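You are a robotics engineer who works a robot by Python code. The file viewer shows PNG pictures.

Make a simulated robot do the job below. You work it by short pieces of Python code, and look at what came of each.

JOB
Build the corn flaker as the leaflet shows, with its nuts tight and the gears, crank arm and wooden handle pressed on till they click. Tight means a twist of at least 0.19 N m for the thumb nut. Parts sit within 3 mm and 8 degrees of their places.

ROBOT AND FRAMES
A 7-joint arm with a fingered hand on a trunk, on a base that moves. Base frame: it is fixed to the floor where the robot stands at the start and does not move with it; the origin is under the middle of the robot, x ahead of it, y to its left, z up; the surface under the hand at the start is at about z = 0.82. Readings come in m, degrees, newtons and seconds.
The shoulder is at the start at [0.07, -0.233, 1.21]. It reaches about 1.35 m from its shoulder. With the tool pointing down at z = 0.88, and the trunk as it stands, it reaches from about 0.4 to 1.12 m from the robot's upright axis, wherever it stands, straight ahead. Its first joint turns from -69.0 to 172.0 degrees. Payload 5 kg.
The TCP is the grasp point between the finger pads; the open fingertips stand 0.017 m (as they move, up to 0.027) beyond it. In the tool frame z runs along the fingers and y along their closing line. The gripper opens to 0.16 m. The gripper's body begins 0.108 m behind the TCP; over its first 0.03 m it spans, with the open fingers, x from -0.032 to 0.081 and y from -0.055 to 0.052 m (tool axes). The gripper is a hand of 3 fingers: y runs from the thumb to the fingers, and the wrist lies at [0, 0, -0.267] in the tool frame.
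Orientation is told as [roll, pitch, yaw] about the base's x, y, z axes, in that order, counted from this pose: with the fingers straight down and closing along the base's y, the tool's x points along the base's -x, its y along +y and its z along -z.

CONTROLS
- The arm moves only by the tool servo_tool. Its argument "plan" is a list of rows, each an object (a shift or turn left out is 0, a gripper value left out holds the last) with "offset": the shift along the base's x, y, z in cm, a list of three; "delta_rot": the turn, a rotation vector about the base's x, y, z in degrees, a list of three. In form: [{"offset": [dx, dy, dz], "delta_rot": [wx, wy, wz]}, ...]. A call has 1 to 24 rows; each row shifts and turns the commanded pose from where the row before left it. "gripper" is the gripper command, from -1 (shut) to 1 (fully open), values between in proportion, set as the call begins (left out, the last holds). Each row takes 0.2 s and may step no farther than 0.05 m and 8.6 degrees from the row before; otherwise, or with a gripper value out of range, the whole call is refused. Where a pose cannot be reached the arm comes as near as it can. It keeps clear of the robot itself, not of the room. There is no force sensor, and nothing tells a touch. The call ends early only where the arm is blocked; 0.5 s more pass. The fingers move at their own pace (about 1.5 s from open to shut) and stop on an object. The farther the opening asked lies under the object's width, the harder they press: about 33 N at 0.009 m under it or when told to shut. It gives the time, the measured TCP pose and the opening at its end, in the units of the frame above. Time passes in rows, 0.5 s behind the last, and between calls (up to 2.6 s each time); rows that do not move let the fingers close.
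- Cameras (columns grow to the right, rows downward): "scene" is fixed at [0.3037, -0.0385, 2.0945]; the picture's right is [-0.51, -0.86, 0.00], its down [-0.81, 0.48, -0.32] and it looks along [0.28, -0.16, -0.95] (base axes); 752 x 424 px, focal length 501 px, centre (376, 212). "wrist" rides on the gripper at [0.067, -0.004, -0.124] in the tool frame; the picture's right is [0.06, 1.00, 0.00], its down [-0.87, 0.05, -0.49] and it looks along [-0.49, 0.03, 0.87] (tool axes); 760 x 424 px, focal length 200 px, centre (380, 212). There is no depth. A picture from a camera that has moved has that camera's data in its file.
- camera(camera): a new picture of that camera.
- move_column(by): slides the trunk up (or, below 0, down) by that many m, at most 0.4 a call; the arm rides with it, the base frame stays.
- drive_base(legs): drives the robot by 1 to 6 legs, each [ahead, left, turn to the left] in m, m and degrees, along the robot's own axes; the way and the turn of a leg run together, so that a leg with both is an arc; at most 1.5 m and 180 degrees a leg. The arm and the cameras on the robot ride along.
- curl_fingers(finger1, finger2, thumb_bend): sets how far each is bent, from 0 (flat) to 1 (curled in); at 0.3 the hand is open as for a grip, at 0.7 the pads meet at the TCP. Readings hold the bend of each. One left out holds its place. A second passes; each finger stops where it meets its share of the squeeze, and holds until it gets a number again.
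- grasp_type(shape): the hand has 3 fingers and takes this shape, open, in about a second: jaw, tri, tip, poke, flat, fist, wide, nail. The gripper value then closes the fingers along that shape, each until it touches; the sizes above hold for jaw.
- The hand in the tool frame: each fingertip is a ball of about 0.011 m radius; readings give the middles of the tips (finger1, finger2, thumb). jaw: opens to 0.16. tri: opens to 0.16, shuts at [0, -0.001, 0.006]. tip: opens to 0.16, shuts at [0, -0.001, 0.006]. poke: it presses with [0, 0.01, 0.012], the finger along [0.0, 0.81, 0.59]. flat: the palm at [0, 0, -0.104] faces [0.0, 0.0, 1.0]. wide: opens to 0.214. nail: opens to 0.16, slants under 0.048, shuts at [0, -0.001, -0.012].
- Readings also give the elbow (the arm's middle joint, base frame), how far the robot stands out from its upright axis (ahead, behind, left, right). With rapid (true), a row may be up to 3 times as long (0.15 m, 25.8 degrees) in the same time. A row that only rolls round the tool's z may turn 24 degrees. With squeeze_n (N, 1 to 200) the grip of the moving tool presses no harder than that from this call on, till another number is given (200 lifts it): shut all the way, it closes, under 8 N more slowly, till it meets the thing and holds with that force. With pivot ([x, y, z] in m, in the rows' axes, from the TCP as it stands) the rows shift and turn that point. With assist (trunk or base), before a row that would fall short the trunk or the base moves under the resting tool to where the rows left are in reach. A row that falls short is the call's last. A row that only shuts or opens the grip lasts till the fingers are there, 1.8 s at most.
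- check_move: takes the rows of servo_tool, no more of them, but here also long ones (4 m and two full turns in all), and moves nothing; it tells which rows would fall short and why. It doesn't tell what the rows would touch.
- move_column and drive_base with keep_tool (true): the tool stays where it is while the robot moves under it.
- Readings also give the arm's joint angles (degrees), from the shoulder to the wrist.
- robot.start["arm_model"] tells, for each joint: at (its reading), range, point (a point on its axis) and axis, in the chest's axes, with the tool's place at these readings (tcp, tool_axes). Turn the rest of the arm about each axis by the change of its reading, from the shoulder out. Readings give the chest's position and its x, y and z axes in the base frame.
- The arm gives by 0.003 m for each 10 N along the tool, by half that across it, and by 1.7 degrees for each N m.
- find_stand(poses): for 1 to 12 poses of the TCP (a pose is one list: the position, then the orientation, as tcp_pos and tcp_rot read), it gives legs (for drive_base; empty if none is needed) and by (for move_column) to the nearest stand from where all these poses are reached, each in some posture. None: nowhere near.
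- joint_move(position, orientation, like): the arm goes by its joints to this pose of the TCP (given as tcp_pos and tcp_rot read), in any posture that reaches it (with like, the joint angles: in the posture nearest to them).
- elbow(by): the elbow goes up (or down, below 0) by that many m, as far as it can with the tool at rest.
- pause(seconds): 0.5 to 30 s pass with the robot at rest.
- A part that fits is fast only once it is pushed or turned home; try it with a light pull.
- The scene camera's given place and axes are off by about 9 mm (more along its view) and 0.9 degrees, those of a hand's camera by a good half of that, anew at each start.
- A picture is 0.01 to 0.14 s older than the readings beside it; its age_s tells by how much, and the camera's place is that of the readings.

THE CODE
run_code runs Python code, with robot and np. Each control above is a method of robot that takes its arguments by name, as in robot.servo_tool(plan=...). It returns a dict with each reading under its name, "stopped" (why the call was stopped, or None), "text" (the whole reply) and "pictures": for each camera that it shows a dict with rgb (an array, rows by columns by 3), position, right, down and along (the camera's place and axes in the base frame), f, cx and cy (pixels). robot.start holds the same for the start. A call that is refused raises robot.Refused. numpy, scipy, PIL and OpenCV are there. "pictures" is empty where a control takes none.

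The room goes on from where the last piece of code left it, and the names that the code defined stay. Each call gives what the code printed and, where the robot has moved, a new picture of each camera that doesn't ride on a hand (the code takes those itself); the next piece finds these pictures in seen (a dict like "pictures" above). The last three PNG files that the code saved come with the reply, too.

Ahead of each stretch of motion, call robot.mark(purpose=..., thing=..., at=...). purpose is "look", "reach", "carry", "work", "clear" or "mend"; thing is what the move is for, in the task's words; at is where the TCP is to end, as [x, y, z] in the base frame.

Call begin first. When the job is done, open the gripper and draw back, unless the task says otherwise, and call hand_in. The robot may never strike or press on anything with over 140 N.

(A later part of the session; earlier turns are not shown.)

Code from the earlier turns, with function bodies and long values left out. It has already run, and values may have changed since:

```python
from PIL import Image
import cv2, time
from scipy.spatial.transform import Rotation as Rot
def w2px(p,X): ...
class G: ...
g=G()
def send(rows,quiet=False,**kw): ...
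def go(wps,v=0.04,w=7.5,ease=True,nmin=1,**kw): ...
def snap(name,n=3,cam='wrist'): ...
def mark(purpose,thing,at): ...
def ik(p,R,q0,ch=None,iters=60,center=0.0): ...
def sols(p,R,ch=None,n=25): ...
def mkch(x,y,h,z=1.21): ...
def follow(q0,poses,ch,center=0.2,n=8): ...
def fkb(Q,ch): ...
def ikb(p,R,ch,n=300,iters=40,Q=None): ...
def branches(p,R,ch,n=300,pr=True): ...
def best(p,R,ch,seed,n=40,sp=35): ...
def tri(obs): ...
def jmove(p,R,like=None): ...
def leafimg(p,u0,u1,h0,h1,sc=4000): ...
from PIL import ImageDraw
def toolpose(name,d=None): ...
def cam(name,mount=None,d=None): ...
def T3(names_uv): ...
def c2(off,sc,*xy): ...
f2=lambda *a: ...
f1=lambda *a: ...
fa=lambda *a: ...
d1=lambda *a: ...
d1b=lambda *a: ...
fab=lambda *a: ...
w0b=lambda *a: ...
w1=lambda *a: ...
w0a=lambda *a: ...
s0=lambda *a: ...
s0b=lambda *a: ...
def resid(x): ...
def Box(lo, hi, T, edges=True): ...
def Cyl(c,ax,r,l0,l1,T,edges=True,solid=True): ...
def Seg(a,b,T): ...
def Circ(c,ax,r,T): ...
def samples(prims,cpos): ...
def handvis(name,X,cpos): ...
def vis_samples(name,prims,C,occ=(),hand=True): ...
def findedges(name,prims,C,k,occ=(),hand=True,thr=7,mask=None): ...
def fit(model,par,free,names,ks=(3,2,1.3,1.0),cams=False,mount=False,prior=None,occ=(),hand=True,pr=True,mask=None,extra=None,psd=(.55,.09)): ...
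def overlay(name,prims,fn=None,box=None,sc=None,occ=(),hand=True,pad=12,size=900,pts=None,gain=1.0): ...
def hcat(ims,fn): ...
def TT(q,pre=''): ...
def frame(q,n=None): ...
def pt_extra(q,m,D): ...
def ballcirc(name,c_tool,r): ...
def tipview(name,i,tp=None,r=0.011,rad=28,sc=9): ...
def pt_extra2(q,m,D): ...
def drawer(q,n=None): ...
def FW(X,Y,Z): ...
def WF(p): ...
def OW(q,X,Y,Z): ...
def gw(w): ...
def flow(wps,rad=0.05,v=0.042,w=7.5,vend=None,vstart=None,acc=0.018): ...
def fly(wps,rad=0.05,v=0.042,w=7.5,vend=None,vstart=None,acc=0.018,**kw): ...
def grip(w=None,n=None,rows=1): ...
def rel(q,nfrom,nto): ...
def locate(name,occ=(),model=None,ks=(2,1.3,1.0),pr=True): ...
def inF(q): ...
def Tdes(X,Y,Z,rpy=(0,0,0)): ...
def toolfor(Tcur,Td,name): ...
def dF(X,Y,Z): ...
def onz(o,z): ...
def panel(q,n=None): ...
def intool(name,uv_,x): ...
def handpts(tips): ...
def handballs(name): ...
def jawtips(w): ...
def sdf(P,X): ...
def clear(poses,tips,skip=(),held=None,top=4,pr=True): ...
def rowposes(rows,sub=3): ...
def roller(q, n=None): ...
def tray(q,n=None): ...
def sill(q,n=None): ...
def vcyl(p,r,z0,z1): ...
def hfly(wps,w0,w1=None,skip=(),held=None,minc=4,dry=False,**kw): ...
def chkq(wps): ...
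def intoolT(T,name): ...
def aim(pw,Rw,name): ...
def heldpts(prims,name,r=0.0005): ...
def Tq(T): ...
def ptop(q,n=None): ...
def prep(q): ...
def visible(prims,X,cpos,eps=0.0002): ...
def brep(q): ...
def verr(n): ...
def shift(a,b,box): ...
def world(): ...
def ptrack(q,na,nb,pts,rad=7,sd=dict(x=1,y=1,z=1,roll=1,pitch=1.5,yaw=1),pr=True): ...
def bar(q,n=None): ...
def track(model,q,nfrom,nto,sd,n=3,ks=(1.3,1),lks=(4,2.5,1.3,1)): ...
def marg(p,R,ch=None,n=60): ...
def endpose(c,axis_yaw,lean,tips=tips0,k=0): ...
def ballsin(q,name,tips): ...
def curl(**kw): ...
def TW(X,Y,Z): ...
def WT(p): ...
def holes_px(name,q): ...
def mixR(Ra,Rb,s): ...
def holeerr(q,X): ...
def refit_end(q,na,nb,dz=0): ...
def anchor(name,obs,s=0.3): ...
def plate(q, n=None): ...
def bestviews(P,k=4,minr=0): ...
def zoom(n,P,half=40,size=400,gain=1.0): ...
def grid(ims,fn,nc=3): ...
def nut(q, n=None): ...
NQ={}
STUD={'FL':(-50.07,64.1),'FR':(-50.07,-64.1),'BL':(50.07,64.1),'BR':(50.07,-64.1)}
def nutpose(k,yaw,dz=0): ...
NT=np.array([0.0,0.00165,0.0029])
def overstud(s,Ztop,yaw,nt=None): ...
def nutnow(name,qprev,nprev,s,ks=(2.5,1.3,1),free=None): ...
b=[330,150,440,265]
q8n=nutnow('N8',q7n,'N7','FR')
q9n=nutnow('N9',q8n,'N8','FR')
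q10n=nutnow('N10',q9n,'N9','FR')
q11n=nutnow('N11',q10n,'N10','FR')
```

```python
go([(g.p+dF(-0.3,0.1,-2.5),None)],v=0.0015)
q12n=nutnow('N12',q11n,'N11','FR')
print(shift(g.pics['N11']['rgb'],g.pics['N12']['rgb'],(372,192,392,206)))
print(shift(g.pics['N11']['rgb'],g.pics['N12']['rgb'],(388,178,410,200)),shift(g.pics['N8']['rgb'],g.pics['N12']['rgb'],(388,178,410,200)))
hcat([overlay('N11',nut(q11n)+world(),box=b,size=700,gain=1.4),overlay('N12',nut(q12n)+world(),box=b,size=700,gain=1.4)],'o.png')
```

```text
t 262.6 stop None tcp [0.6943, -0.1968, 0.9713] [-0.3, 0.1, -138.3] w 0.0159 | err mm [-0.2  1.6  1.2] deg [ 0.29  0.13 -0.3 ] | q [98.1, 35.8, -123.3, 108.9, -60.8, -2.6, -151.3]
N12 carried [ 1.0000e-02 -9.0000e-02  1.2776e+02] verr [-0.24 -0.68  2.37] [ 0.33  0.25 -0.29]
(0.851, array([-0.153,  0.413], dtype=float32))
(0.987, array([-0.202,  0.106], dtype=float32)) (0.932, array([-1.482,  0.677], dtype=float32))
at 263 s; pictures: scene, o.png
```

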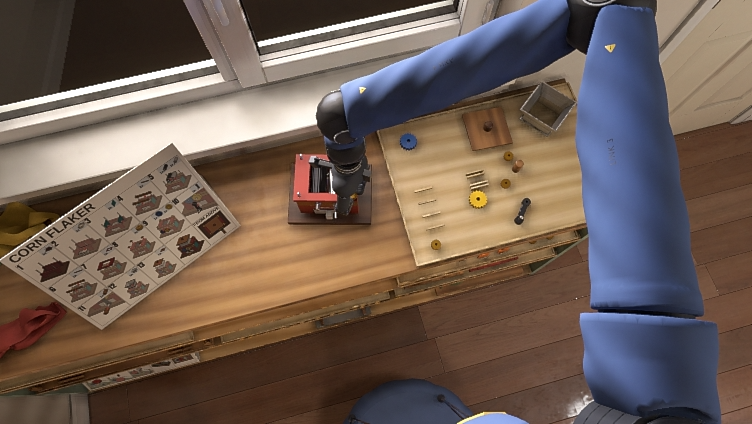

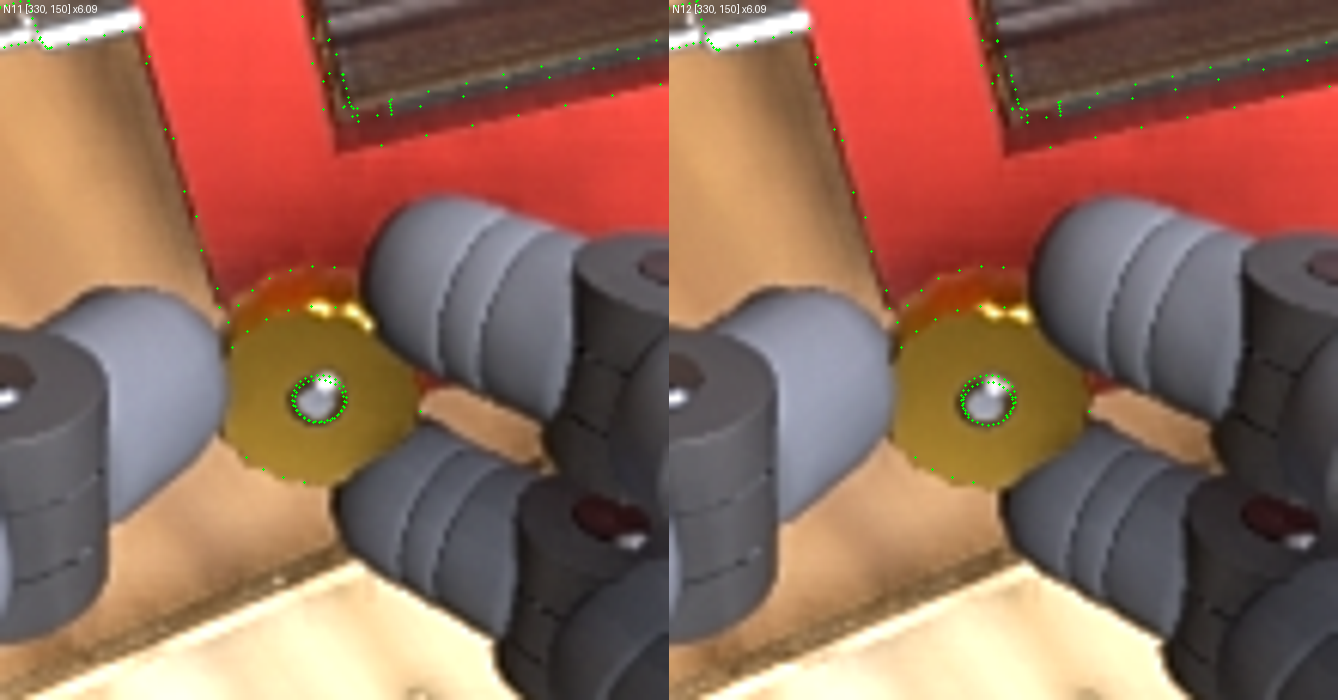

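```python
def tcpF(name,s):
    X,Y=STUD[s]; return (WF(toolpose(name)[0])-[X,Y,0]).round(2),(WF(g.pics[name]['cmd'][0])-[X,Y,0]).round(2)
print(tcpF('N12','FR'))
def twistrows(deg,dp=np.zeros(3),ecc=None,vmax=23.5,vend=8,v0=10):
    """roll about tool z by deg (+ = clockwise from above); dp total shift; ecc: point in tool that stays"""
    a=abs(deg); st=[]; 
    up=[v0,min(vmax,2*v0)]; dn=[min(vmax,2*vend),vend]
    if a>sum(up)+sum(dn)+10:
        m=a-sum(up)-sum(dn); n=int(np.ceil(m/vmax)); st=up+[m/n]*n+dn
    else:
        n=int(np.ceil(a/min(vmax,12))); st=[a/n]*n
    rows=[];R=g.R.copy(); z=R[:,2].copy()
    for s_ in st:
        dR=Rot.from_rotvec(np.radians(np.sign(deg)*s_)*z).as_matrix(); off=np.array(dp)*s_/a
        if ecc is not None: off=off+R@ecc-dR@R@ecc
        R=dR@R; rows.append({'offset':[float(x) for x in off*100],'delta_rot':[float(x) for x in np.sign(deg)*s_*z]})
    return rows
mark('work','thumb nut 1',g.p)
rows=twistrows(314,ecc=np.array([0,0.001,0]))
try: send(rows)
except robot.Refused as e:
    print('refused',e)
else:
    q13n=nutnow('N13',q12n,'N12','FR'); print(tcpF('N13','FR'))
    hcat([overlay('N12',nut(q12n)+world(),box=b,size=700,gain=1.4),overlay('N13',nut(q13n)+world(),box=b,size=700,gain=1.4)],'o.png')
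```

```text
(array([ -1.63,   0.34, 130.67]), array([ -1.39,   1.01, 128.3 ]))
t 266.5 stop None tcp [0.6937, -0.1973, 0.9711] [-0.1, 0.2, -92.5] w 0.0167 | err mm [-0.5  1.8  1. ] deg [ 0.2   0.09 -0.5 ] | q [84.5, 40.2, -103.3, 107.3, -75.1, -9.1, 158.8]
N13 carried [-2.0000e-02  5.0000e-01  1.2611e+02] verr [-0.18 -0.63  0.71] [ 0.12  0.1  -0.36]
(array([ -1.49,  -0.39, 129.01]), array([ -1.3 ,   0.24, 128.3 ]))
at 266 s; pictures: scene, o.png
```

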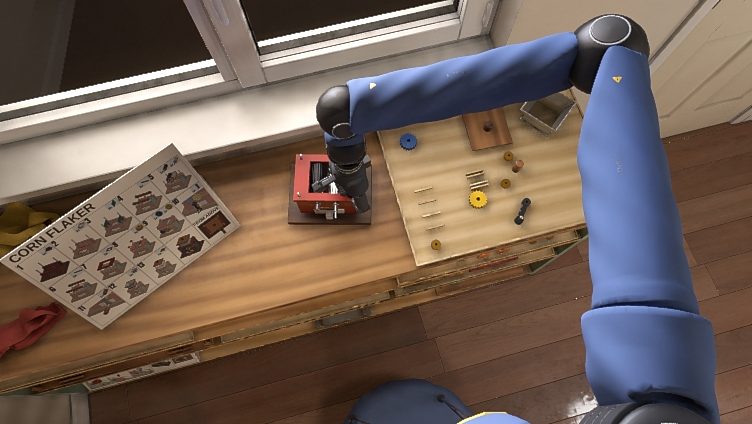

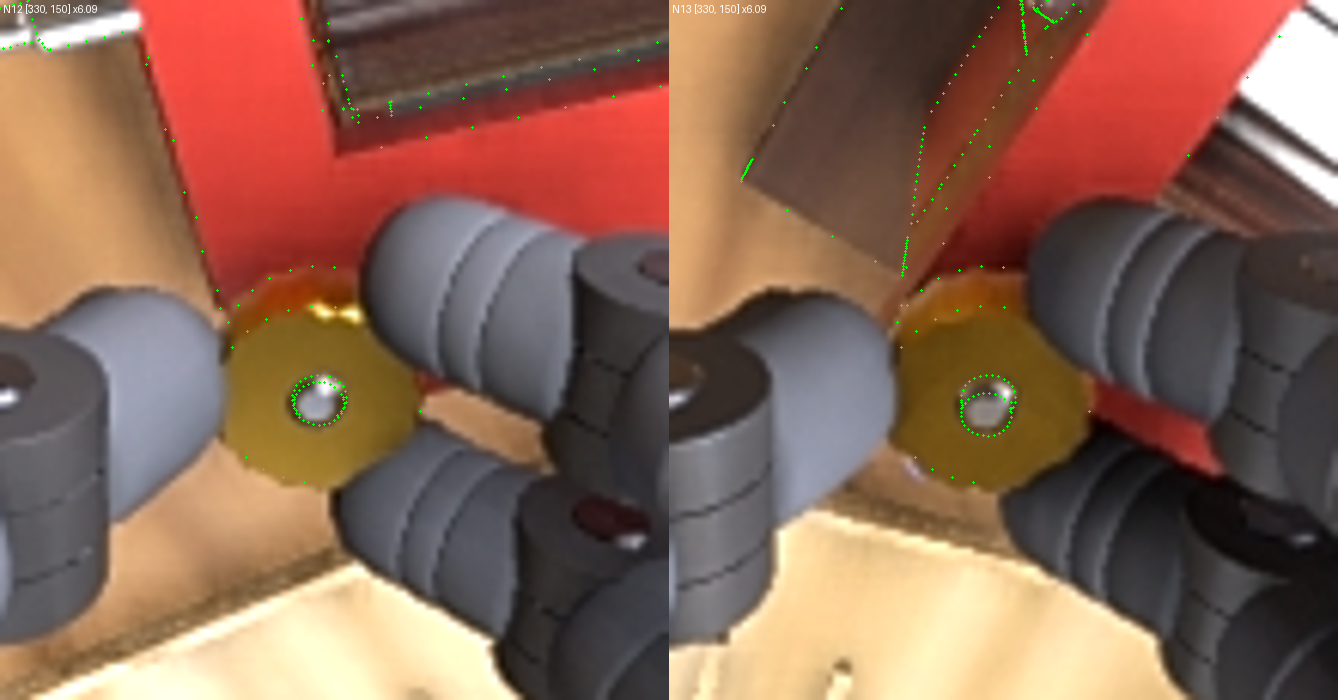

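```python
def nutH(name,s,z0,pr=False,r=12.25):
    X,Y=STUD[s]; p=FW(X,Y,z0)*1000
    q=dict(NQ['nut2']); q.update(x=p[0],y=p[1],z=p[2],r=r,roll=0,pitch=0)
    m=lambda q,n: nut(q)[:2]
    q=fit(m,q,dict(x=0.1,y=0.1,z=3),[name],ks=(3,2,1.3,1),pr=pr)
    return q,(inF(q)[0]-[X,Y,0]).round(2)
ims=[]
for n,z0 in [('N8',136),('N10',131),('N11',128),('N12',128),('N13',127)]:
    q,e=nutH(n,'FR',z0); print(n,e,(intoolT(TT(q),n)[0]*1000).round(2),g.pics[n]['tips'].round(4).tolist()); ims.append(overlay(n,nut(q)[:2],box=[350,180,415,245],size=500,gain=1.5))
grid(ims,'o.png',3)
```

```text
N8 [-3.0000e-02  1.0000e-02  1.3676e+02] [0.43 1.94 2.46] [[0.0147, 0.0175, 0.0058], [-0.0154, 0.0144, 0.0054], [-0.0006, -0.02, 0.0031]]
N10 [1.0000e-02 0.0000e+00 1.3121e+02] [-0.09  1.43  2.64] [[0.0147, 0.0175, 0.0058], [-0.0154, 0.0144, 0.0054], [-0.0006, -0.02, 0.0031]]
N11 [-3.0000e-02  1.0000e-02  1.2854e+02] [0.28 1.66 2.48] [[0.0154, 0.0161, 0.0055], [-0.0154, 0.0144, 0.0054], [-0.0006, -0.02, 0.0031]]
N12 [-3.000e-02  1.000e-02  1.289e+02] [0.16 1.64 1.76] [[0.0154, 0.0161, 0.0055], [-0.0154, 0.0144, 0.0054], [-0.0006, -0.02, 0.0031]]
N13 [0.0000e+00 1.0000e-02 1.2681e+02] [-0.37  1.5   2.19] [[0.0148, 0.0164, 0.0049], [-0.0154, 0.0144, 0.0054], [-0.0006, -0.02, 0.0031]]
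at 266 s; pictures: o.png
```

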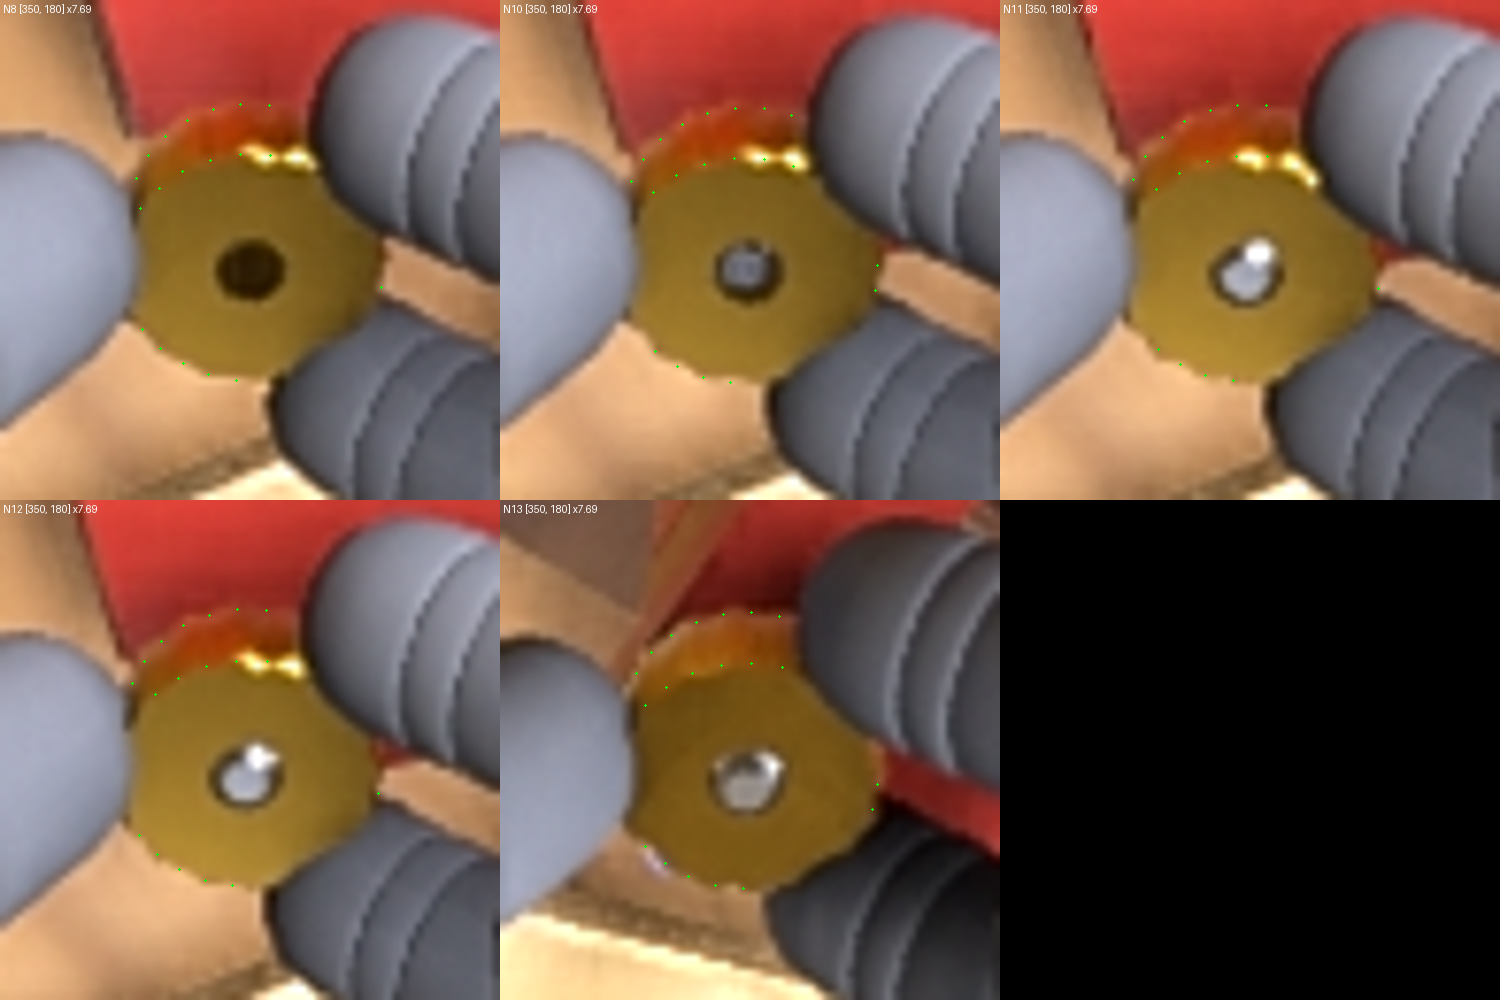

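```python
Z0={'offset':[0,0,0]}
ECC=np.array([0,0.0013,0])
rows=[Z0]+twistrows(-314,ecc=ECC,dp=dF(0,0,-0.3))
send(rows,gripper=gw(0.03))
def look(name,s,z0):
    snap(name); X,Y=STUD[s]; p=FW(X,Y,z0)*1000; q=dict(NQ['nut2']); q.update(x=p[0],y=p[1],z=p[2])
    locate(name,occ=nut(q),model=world(),ks=(4,2.5,1.3,1),pr=False)
    q,e=nutH(name,s,z0); print(name,'nut top',e,'in tool',(intoolT(TT(q),name)[0]*1000).round(2),'tcp',*tcpF(name,s),'rot',verr(name)[1]); return q
q14n=look('N14','FR',127); print(g.last["joints allow a turn about the tool's z of"])
hcat([overlay('N12',nut(q12n)[:2],box=b,size=700,gain=1.4),overlay('N14',nut(q14n)[:2],box=b,size=700,gain=1.4)],'o.png')
```

```text
t 271.1 stop None tcp [0.6933, -0.1975, 0.969] [-0.2, 0.2, -137.8] w 0.0306 | err mm [-1.3  0.6 -0.8] deg [ 0.28 -0.01  0.2 ] | q [101.5, 33.7, -128.6, 109.3, -56.5, -1.2, -150.1]
N14 nut top [-2.000e-02  2.000e-02  1.277e+02] in tool [-0.54  2.1   0.34] tcp [ -1.88   1.14 128.05] [ -1.41   1.25 128.  ] rot [0.32 0.   0.21]
[330.0, -20.0]
at 271 s; pictures: scene, o.png
```

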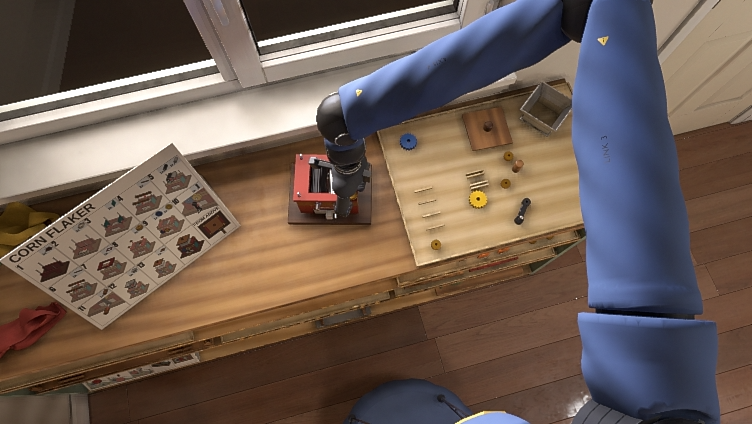

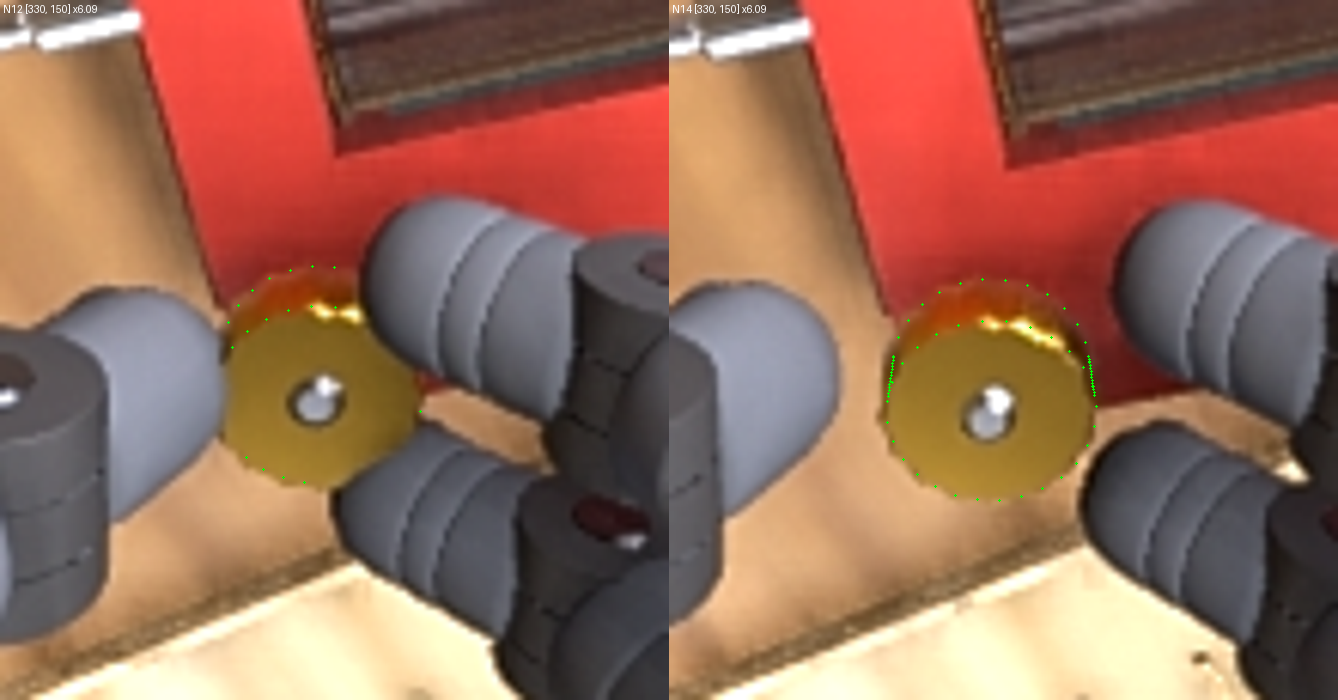

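```python
def stroke(deg=322,feed=0.8,n=15,**kw):
    return send([Z0]+twistrows(deg,ecc=ECC,dp=dF(0,0,-feed),**kw),gripper=-1.0,squeeze_n=n)
def back(deg=322,dp=(0,0,0)):
    return send([Z0]+twistrows(-deg,ecc=ECC,dp=dF(*dp)),gripper=gw(0.03))
stroke(322,0.6)
q15n=look('N15','FR',126.5); print(g.last['fingertips'],g.last["joints allow a turn about the tool's z of"])
hcat([overlay('N13',nut(q13n)[:2],box=b,size=700,gain=1.4),overlay('N15',nut(q15n)[:2],box=b,size=700,gain=1.4)],'o.png')
```

```text
t 275.8 stop None tcp [0.6922, -0.1974, 0.9674] [-0.4, 0.0, -100.3] w 0.015 | err mm [-2.   1.5 -1.8] deg [ 0.07  0.39 -0.3 ] | q [83.9, 40.2, -102.5, 107.1, -75.7, -9.2, 166.5]
N15 nut top [2.0000e-02 2.0000e-02 1.2607e+02] in tool [-0.84  2.13  0.96] tcp [-2.2700e+00  5.0000e-02  1.2704e+02] [ -1.38   0.4  127.4 ] rot [ 0.08  0.33 -0.21]
[[0.0155, 0.017, 0.0066], [-0.0147, 0.0174, 0.0064], [0.0008, -0.0191, 0.0044]] [0.0, -350.0]
at 276 s; pictures: scene, o.png
```

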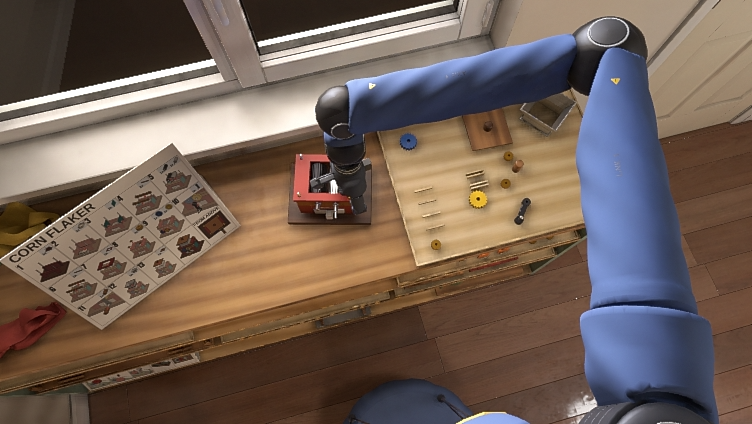

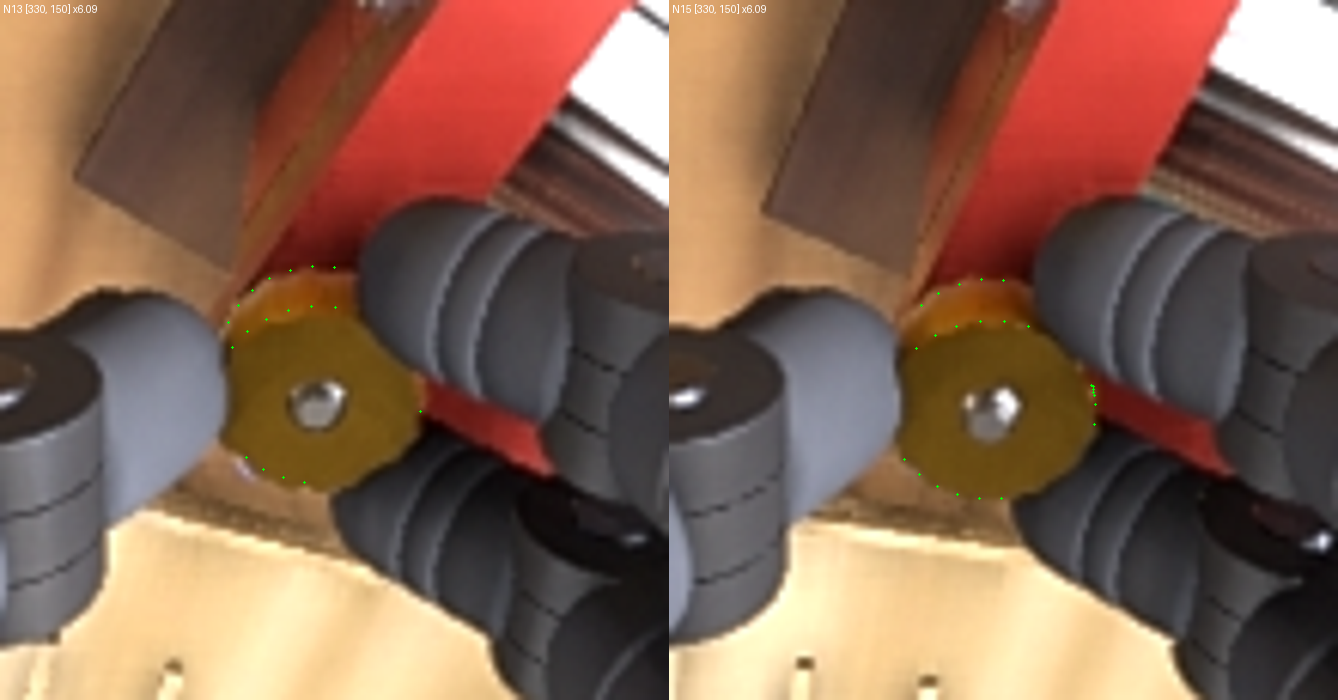

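```python
back(322,(0.3,0,1.2))
q16n=look('N16','FR',126.5)
stroke(322,0.7)
q17n=look('N17','FR',125.5); print(g.last['fingertips'])
hcat([overlay('N16',nut(q16n)[:2],box=b,size=700,gain=1.4),overlay('N17',nut(q17n)[:2],box=b,size=700,gain=1.4)],'o.png')
```

```text
t 280.7 stop None tcp [0.6939, -0.1971, 0.9699] [-0.4, -0.1, -137.8] w 0.0306 | err mm [-1.   1.2 -0.5] deg [0.23 0.34 0.2 ] | q [101.0, 34.0, -128.1, 109.1, -56.9, -1.2, -150.5]
N16 nut top [0.0000e+00 1.0000e-02 1.2651e+02] in tool [0.01 2.09 2.93] tcp [ -1.99   0.59 129.46] [ -1.11   1.25 128.6 ] rot [0.28 0.25 0.25]
t 285.4 stop None tcp [0.6924, -0.198, 0.9688] [0.0, 0.2, -100.3] w 0.0166 | err mm [-2.   1.  -0.9] deg [ 0.2  -0.04 -0.3 ] | q [86.1, 40.0, -105.6, 107.7, -73.5, -8.7, 167.2]
N17 nut top [  0.     0.   124.89] in tool [-0.47  1.88  3.57] tcp [ -1.93  -0.24 128.45] [ -1.08   0.4  127.9 ] rot [ 0.12 -0.19 -0.23]
[[0.0154, 0.018, 0.0052], [-0.0152, 0.017, 0.0066], [0.0, -0.0196, 0.0037]]
at 285 s; pictures: scene, o.png
```

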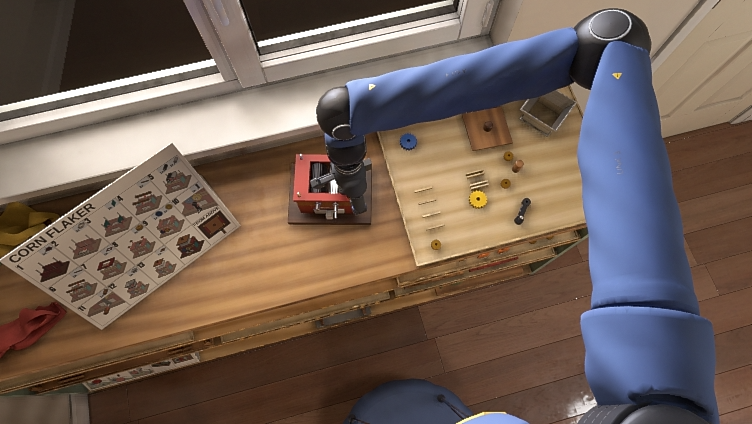

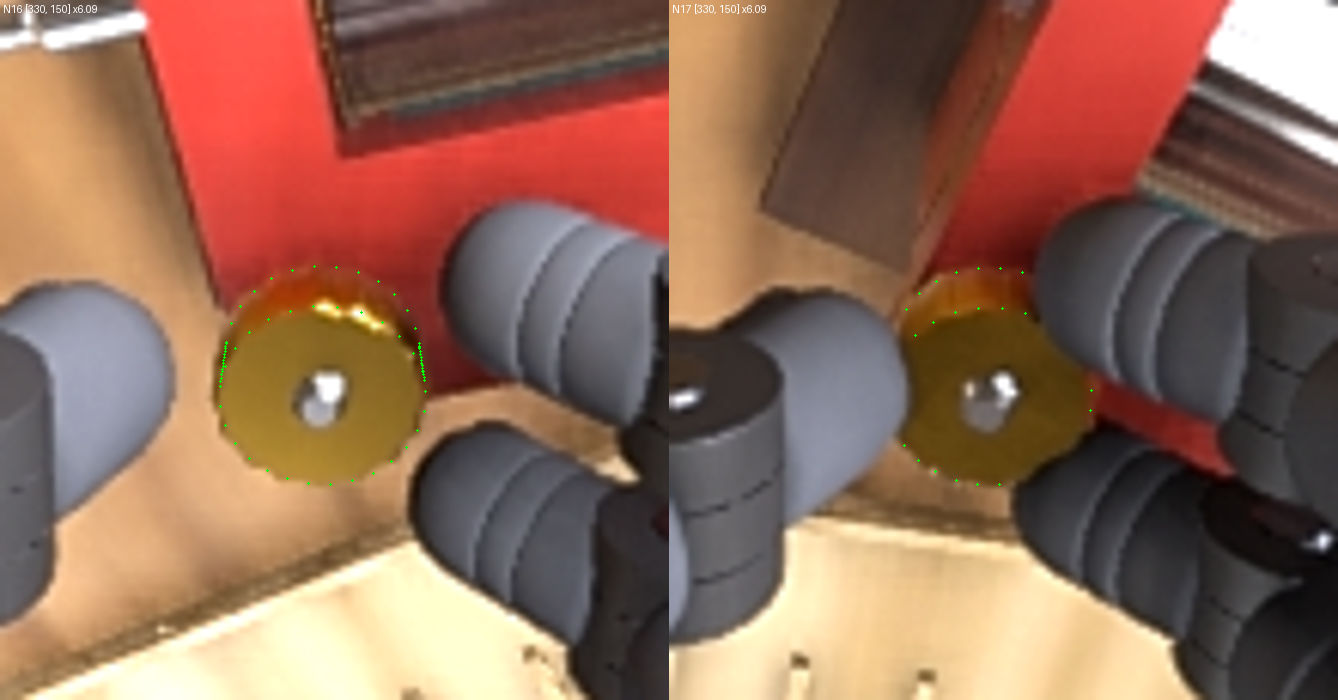

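```python
back(322,(0.1,0,-0.3))
q18n=look('N18','FR',125.5)
stroke(150,0.3)
q19n=look('N19','FR',125); print(g.last['fingertips'])
hcat([overlay('N18',nut(q18n)[:2],box=b,size=700,gain=1.4),overlay('N19',nut(q19n)[:2],box=b,size=700,gain=1.4)],'o.png')
```

```text
t 290.2 stop None tcp [0.6945, -0.1988, 0.9702] [-0.3, 0.0, -137.8] w 0.031 | err mm [-0.4 -0.5  0.8] deg [0.22 0.2  0.2 ] | q [102.0, 33.4, -129.5, 109.3, -55.8, -0.7, -150.1]
N18 nut top [-5.0000e-02  1.0000e-02  1.2627e+02] in tool [0.12 1.43 3.59] tcp [ -1.43   0.3  129.87] [ -1.01   1.25 127.6 ] rot [0.3  0.29 0.25]
t 293.2 stop None tcp [0.6974, -0.1989, 0.9705] [-0.1, 0.0, 71.5] w 0.0156 | err mm [0.4 0.8 1.4] deg [-0.03 -0.09 -0.5 ] | q [91.2, 38.7, -112.3, 108.1, -69.2, -6.2, -3.3]
N19 nut top [-2.0000e-02 -1.0000e-02  1.2592e+02] in tool [0.44 0.7  3.26] tcp [  0.56   0.57 129.19] [  1.5    1.17 127.3 ] rot [-0.05 -0.14 -0.39]
[[0.0155, 0.0164, 0.0064], [-0.0151, 0.016, 0.0064], [0.0, -0.0197, 0.0039]]
at 293 s; pictures: scene, o.png
```

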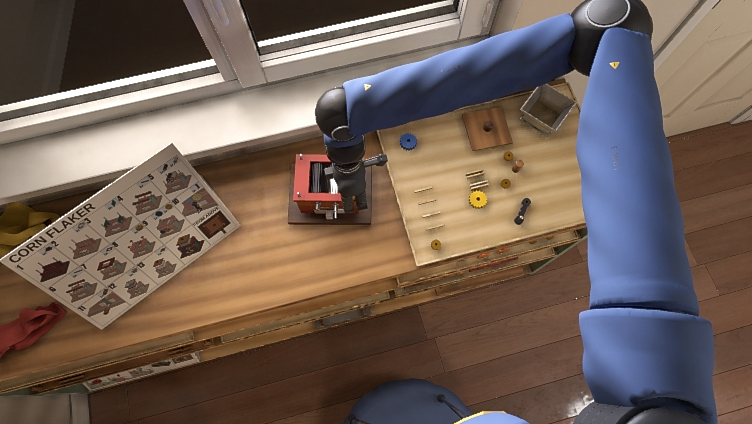

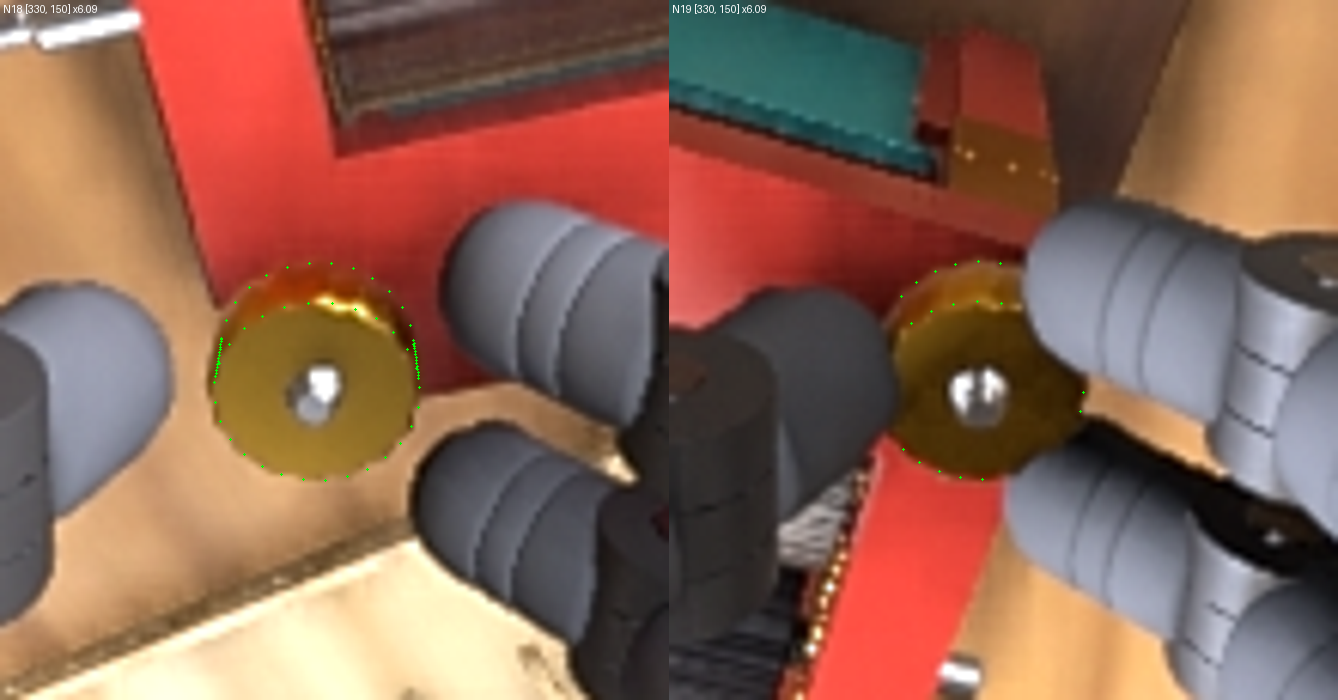

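```python
ims=[]
X,Y=STUD['FR']
for n,q in [('N12',nutH('N12','FR',128)[0]),('N14',q14n),('N16',q16n),('N18',q18n),('N13',nutH('N13','FR',127)[0]),('N15',q15n),('N17',q17n),('N19',q19n)]:
    C=cam(n); u,v=w2px(C,TT(q)[0]); sc=10;h=22
    M=np.array([[sc,0,-(u-h-0.5)*sc-0.5],[0,sc,-(v-h-0.5)*sc-0.5]])
    im=Image.fromarray(cv2.warpAffine(np.clip(C['rgb']*1.3,0,255).astype(np.uint8),M,(2*h*sc,2*h*sc),flags=cv2.INTER_CUBIC)); dr=ImageDraw.Draw(im)
    dr.line([h*sc-60,h*sc,h*sc-45,h*sc],fill=(0,255,0)); dr.line([h*sc+60,h*sc,h*sc+45,h*sc],fill=(0,255,0)); dr.text((3,3),n,fill=(255,255,255))
    for k in range(0,7):
        uu,vv=w2px(C,TT(q)[0]+[0,0,k/1000]); y=(vv-v+h)*sc; dr.line([h*sc+38,y,h*sc+42,y],fill=(255,0,255))
    ims.append(im)
grid(ims,'o.png',4)
```

```text
at 293 s; pictures: o.png
```

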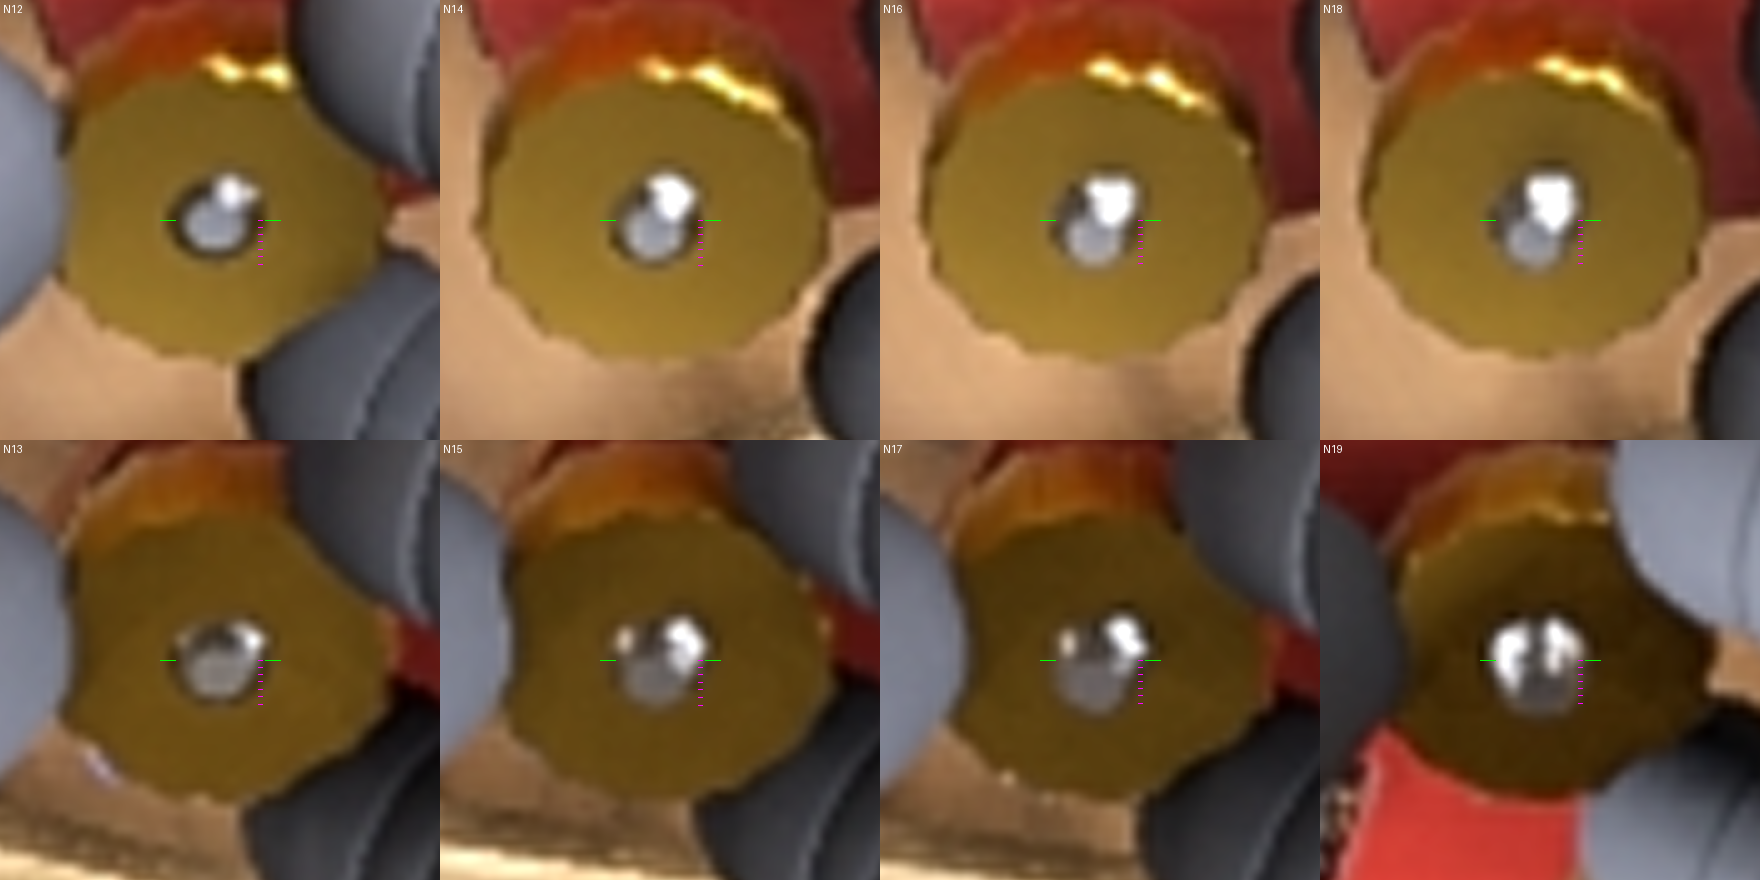

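```python
send(twistrows(172,ecc=ECC,dp=dF(0,0,-0.5)),squeeze_n=8)
q20n=look('N20','FR',125); print(g.last['fingertips'])
def centred(n,q,sc=10,h=22,gain=1.3):
    C=cam(n); u,v=w2px(C,TT(q)[0])
    M=np.array([[sc,0,-(u-h-0.5)*sc-0.5],[0,sc,-(v-h-0.5)*sc-0.5]])
    im=Image.fromarray(cv2.warpAffine(np.clip(C['rgb']*gain,0,255).astype(np.uint8),M,(2*h*sc,2*h*sc),flags=cv2.INTER_CUBIC)); dr=ImageDraw.Draw(im)
    dr.line([h*sc-60,h*sc,h*sc-45,h*sc],fill=(0,255,0)); dr.line([h*sc+60,h*sc,h*sc+45,h*sc],fill=(0,255,0)); dr.text((3,3),n,fill=(255,255,255))
    for k in range(0,7):
        uu,vv=w2px(C,TT(q)[0]+[0,0,k/1000]); y=(vv-v+h)*sc; dr.line([h*sc+38,y,h*sc+42,y],fill=(255,0,255))
    return im
hcat([centred(n,q,h=26) for n,q in [('N17',q17n),('N19',q19n),('N20',q20n)]],'o.png')
```

```text
t 295.6 stop None tcp [0.6931, -0.1984, 0.9703] [-0.4, 0.3, -100.4] w 0.018 | err mm [-1.4  0.7  1.7] deg [ 0.37  0.34 -0.4 ] | q [85.5, 40.0, -104.9, 107.2, -73.8, -8.4, 166.7]
N20 nut top [  0.     0.   124.58] in tool [-0.19  1.06  3.84] tcp [ -1.03  -0.2  128.43] [ -0.98   0.4  126.8 ] rot [ 0.27  0.33 -0.28]
[[0.0147, 0.0163, 0.0047], [-0.0141, 0.0171, 0.0064], [-0.0002, -0.0199, 0.0043]]
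at 296 s; pictures: scene, o.png
```

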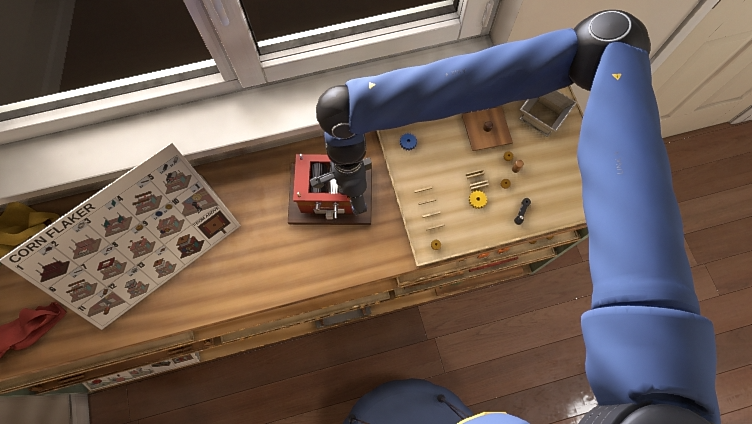

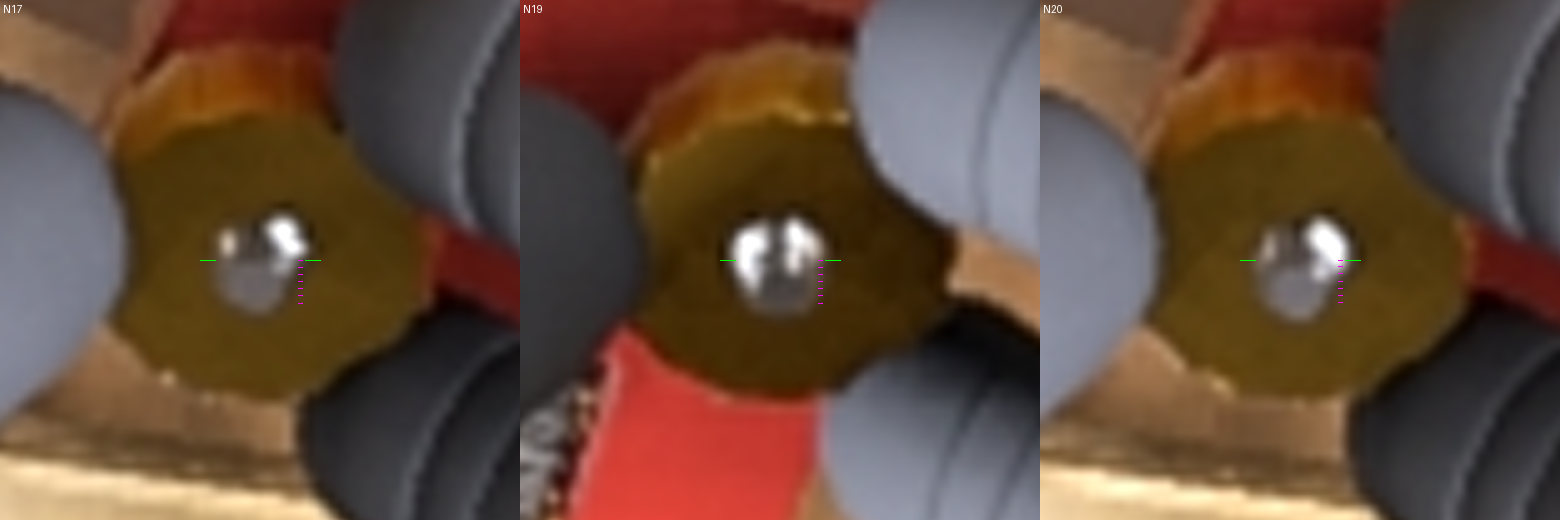

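```python
back(322,(0,0,0))
q21n=look('N21','FR',125)
stroke(161,0.2,n=8)
q22n=look('N22','FR',125); print(g.last['fingertips'])
hcat([centred(n,q,h=26) for n,q in [('N18',q18n),('N21',q21n),('N22',q22n)]],'o.png')
```

```text
t 300.4 stop None tcp [0.6945, -0.1976, 0.9697] [-0.3, 0.1, -138.0] w 0.03 | err mm [-0.4  0.7  1.1] deg [0.29 0.13 0.  ] | q [100.8, 33.8, -128.3, 109.1, -56.6, -1.5, -150.2]
N21 nut top [-2.0000e-02  1.0000e-02  1.2484e+02] in tool [-0.01  1.97  3.99] tcp [ -1.89   0.57 128.84] [ -1.01   1.25 126.8 ] rot [0.25 0.05 0.05]
t 303.3 stop None tcp [0.6968, -0.1992, 0.9695] [0.0, 0.0, 60.4] w 0.0164 | err mm [-0.1  0.7  1.1] deg [-0.   0.  -0.6] | q [90.6, 38.9, -111.4, 108.0, -69.9, -6.4, 7.6]
N22 nut top [-4.0000e-02  0.0000e+00  1.2504e+02] in tool [0.21 0.66 4.01] tcp [  0.61   0.23 129.05] [  1.53   0.92 126.6 ] rot [ 0.    0.08 -0.38]
[[0.0153, 0.0153, 0.0064], [-0.0151, 0.0163, 0.0058], [0.0, -0.0208, 0.0052]]
at 303 s; pictures: scene, o.png
```

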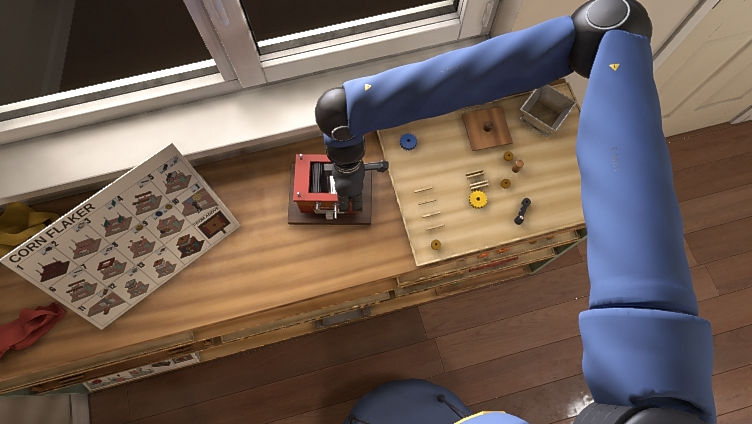

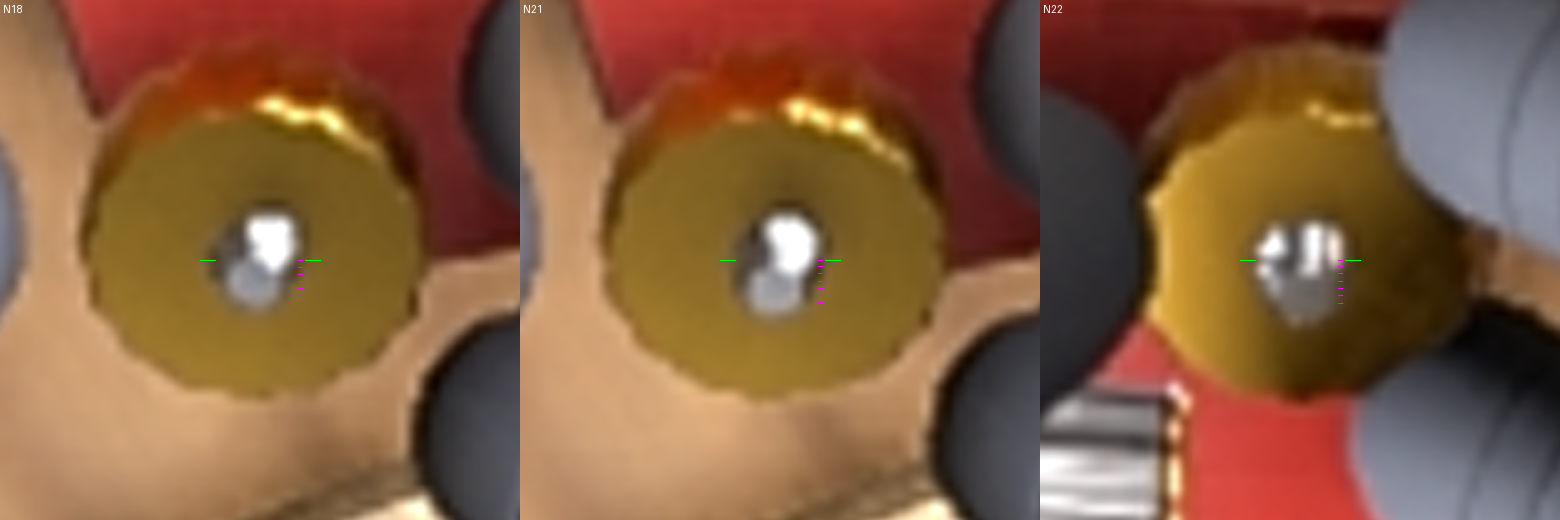

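```python
from scipy.ndimage import map_coordinates,gaussian_filter1d
def polar(n,c,r0,r1,na=360,nr=41,R=np.eye(3)):
    C=cam(n); a=np.radians(np.arange(na)*360/na); r=np.linspace(r0,r1,nr)/1000
    P=c+(r[:,None,None]*np.stack([np.cos(a),np.sin(a),0*a],-1)[None])@R.T
    uv=w2px(C,P)
    return np.stack([map_coordinates(C['rgb'][...,k].astype(float),[uv[...,1]-0.5,uv[...,0]-0.5],order=3,mode='nearest') for k in range(3)],-1)
def knurl(n,q,N=None,show=False):
    im=polar(n,TT(q)[0],9.5,15.5,nr=31)
    band=im[10:19].mean(0)   # r 11.5..13.1
    hp=band-gaussian_filter1d(band,8,axis=0,mode='wrap'); hp=gaussian_filter1d(hp,1.5,axis=0,mode='wrap')
    con=gaussian_filter1d(im[5:8].mean(0)-im[21:25].mean(0),10,axis=0,mode='wrap') # inside minus outside colour
    s=(hp*con).sum(1)/((con**2).sum(1)+400)
    C=cam(n); d=TT(q)[0]-C['position']; a0=np.degrees(np.arctan2(d[1],d[0])); a=np.arange(360); w=np.clip(np.cos(np.radians(a-a0))+0.15,0,0.5)
    s=s*w; F=lambda N:(s*np.exp(1j*np.radians(a)*N)).sum()
    if N is None: return [(k,round(abs(F(k)),2)) for k in range(12,25)]
    return round(np.degrees(np.angle(F(N)))/N%(360/N),1),round(abs(F(N)),2)
print(knurl('K2',NQ['nut1']));print(knurl('N14',q14n));print(knurl('N18',q18n))
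ims=[Image.fromarray(np.clip(polar(n,TT(q)[0],9.5,15.5,nr=31)*1.4,0,255).astype(np.uint8)).resize((1440,124),Image.BICUBIC) for n,q in [('K2',NQ['nut1']),('N14',q14n),('N15',q15n),('N16',q16n),('N17',q17n),('N18',q18n),('N19',q19n),('N20',q20n),('N21',q21n),('N22',q22n)]]
grid(ims,'o.png',1)
```

```text
[(12, np.float64(0.54)), (13, np.float64(0.41)), (14, np.float64(1.72)), (15, np.float64(2.86)), (16, np.float64(3.15)), (17, np.float64(2.37)), (18, np.float64(1.13)), (19, np.float64(0.48)), (20, np.float64(0.43)), (21, np.float64(0.27)), (22, np.float64(0.36)), (23, np.float64(0.37)), (24, np.float64(0.3))]
[(12, np.float64(1.62)), (13, np.float64(0.91)), (14, np.float64(1.78)), (15, np.float64(3.41)), (16, np.float64(1.92)), (17, np.float64(1.16)), (18, np.float64(2.09)), (19, np.float64(0.97)), (20, np.float64(0.34)), (21, np.float64(1.05)), (22, np.float64(1.76)), (23, np.float64(1.32)), (24, np.float64(0.91))]
[(12, np.float64(1.92)), (13, np.float64(1.45)), (14, np.float64(3.74)), (15, np.float64(6.2)), (16, np.float64(4.28)), (17, np.float64(0.87)), (18, np.float64(1.85)), (19, np.float64(0.53)), (20, np.float64(1.36)), (21, np.float64(0.83)), (22, np.float64(0.5)), (23, np.float64(0.74)), (24, np.float64(0.19))]
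at 303 s; pictures: o.png
```

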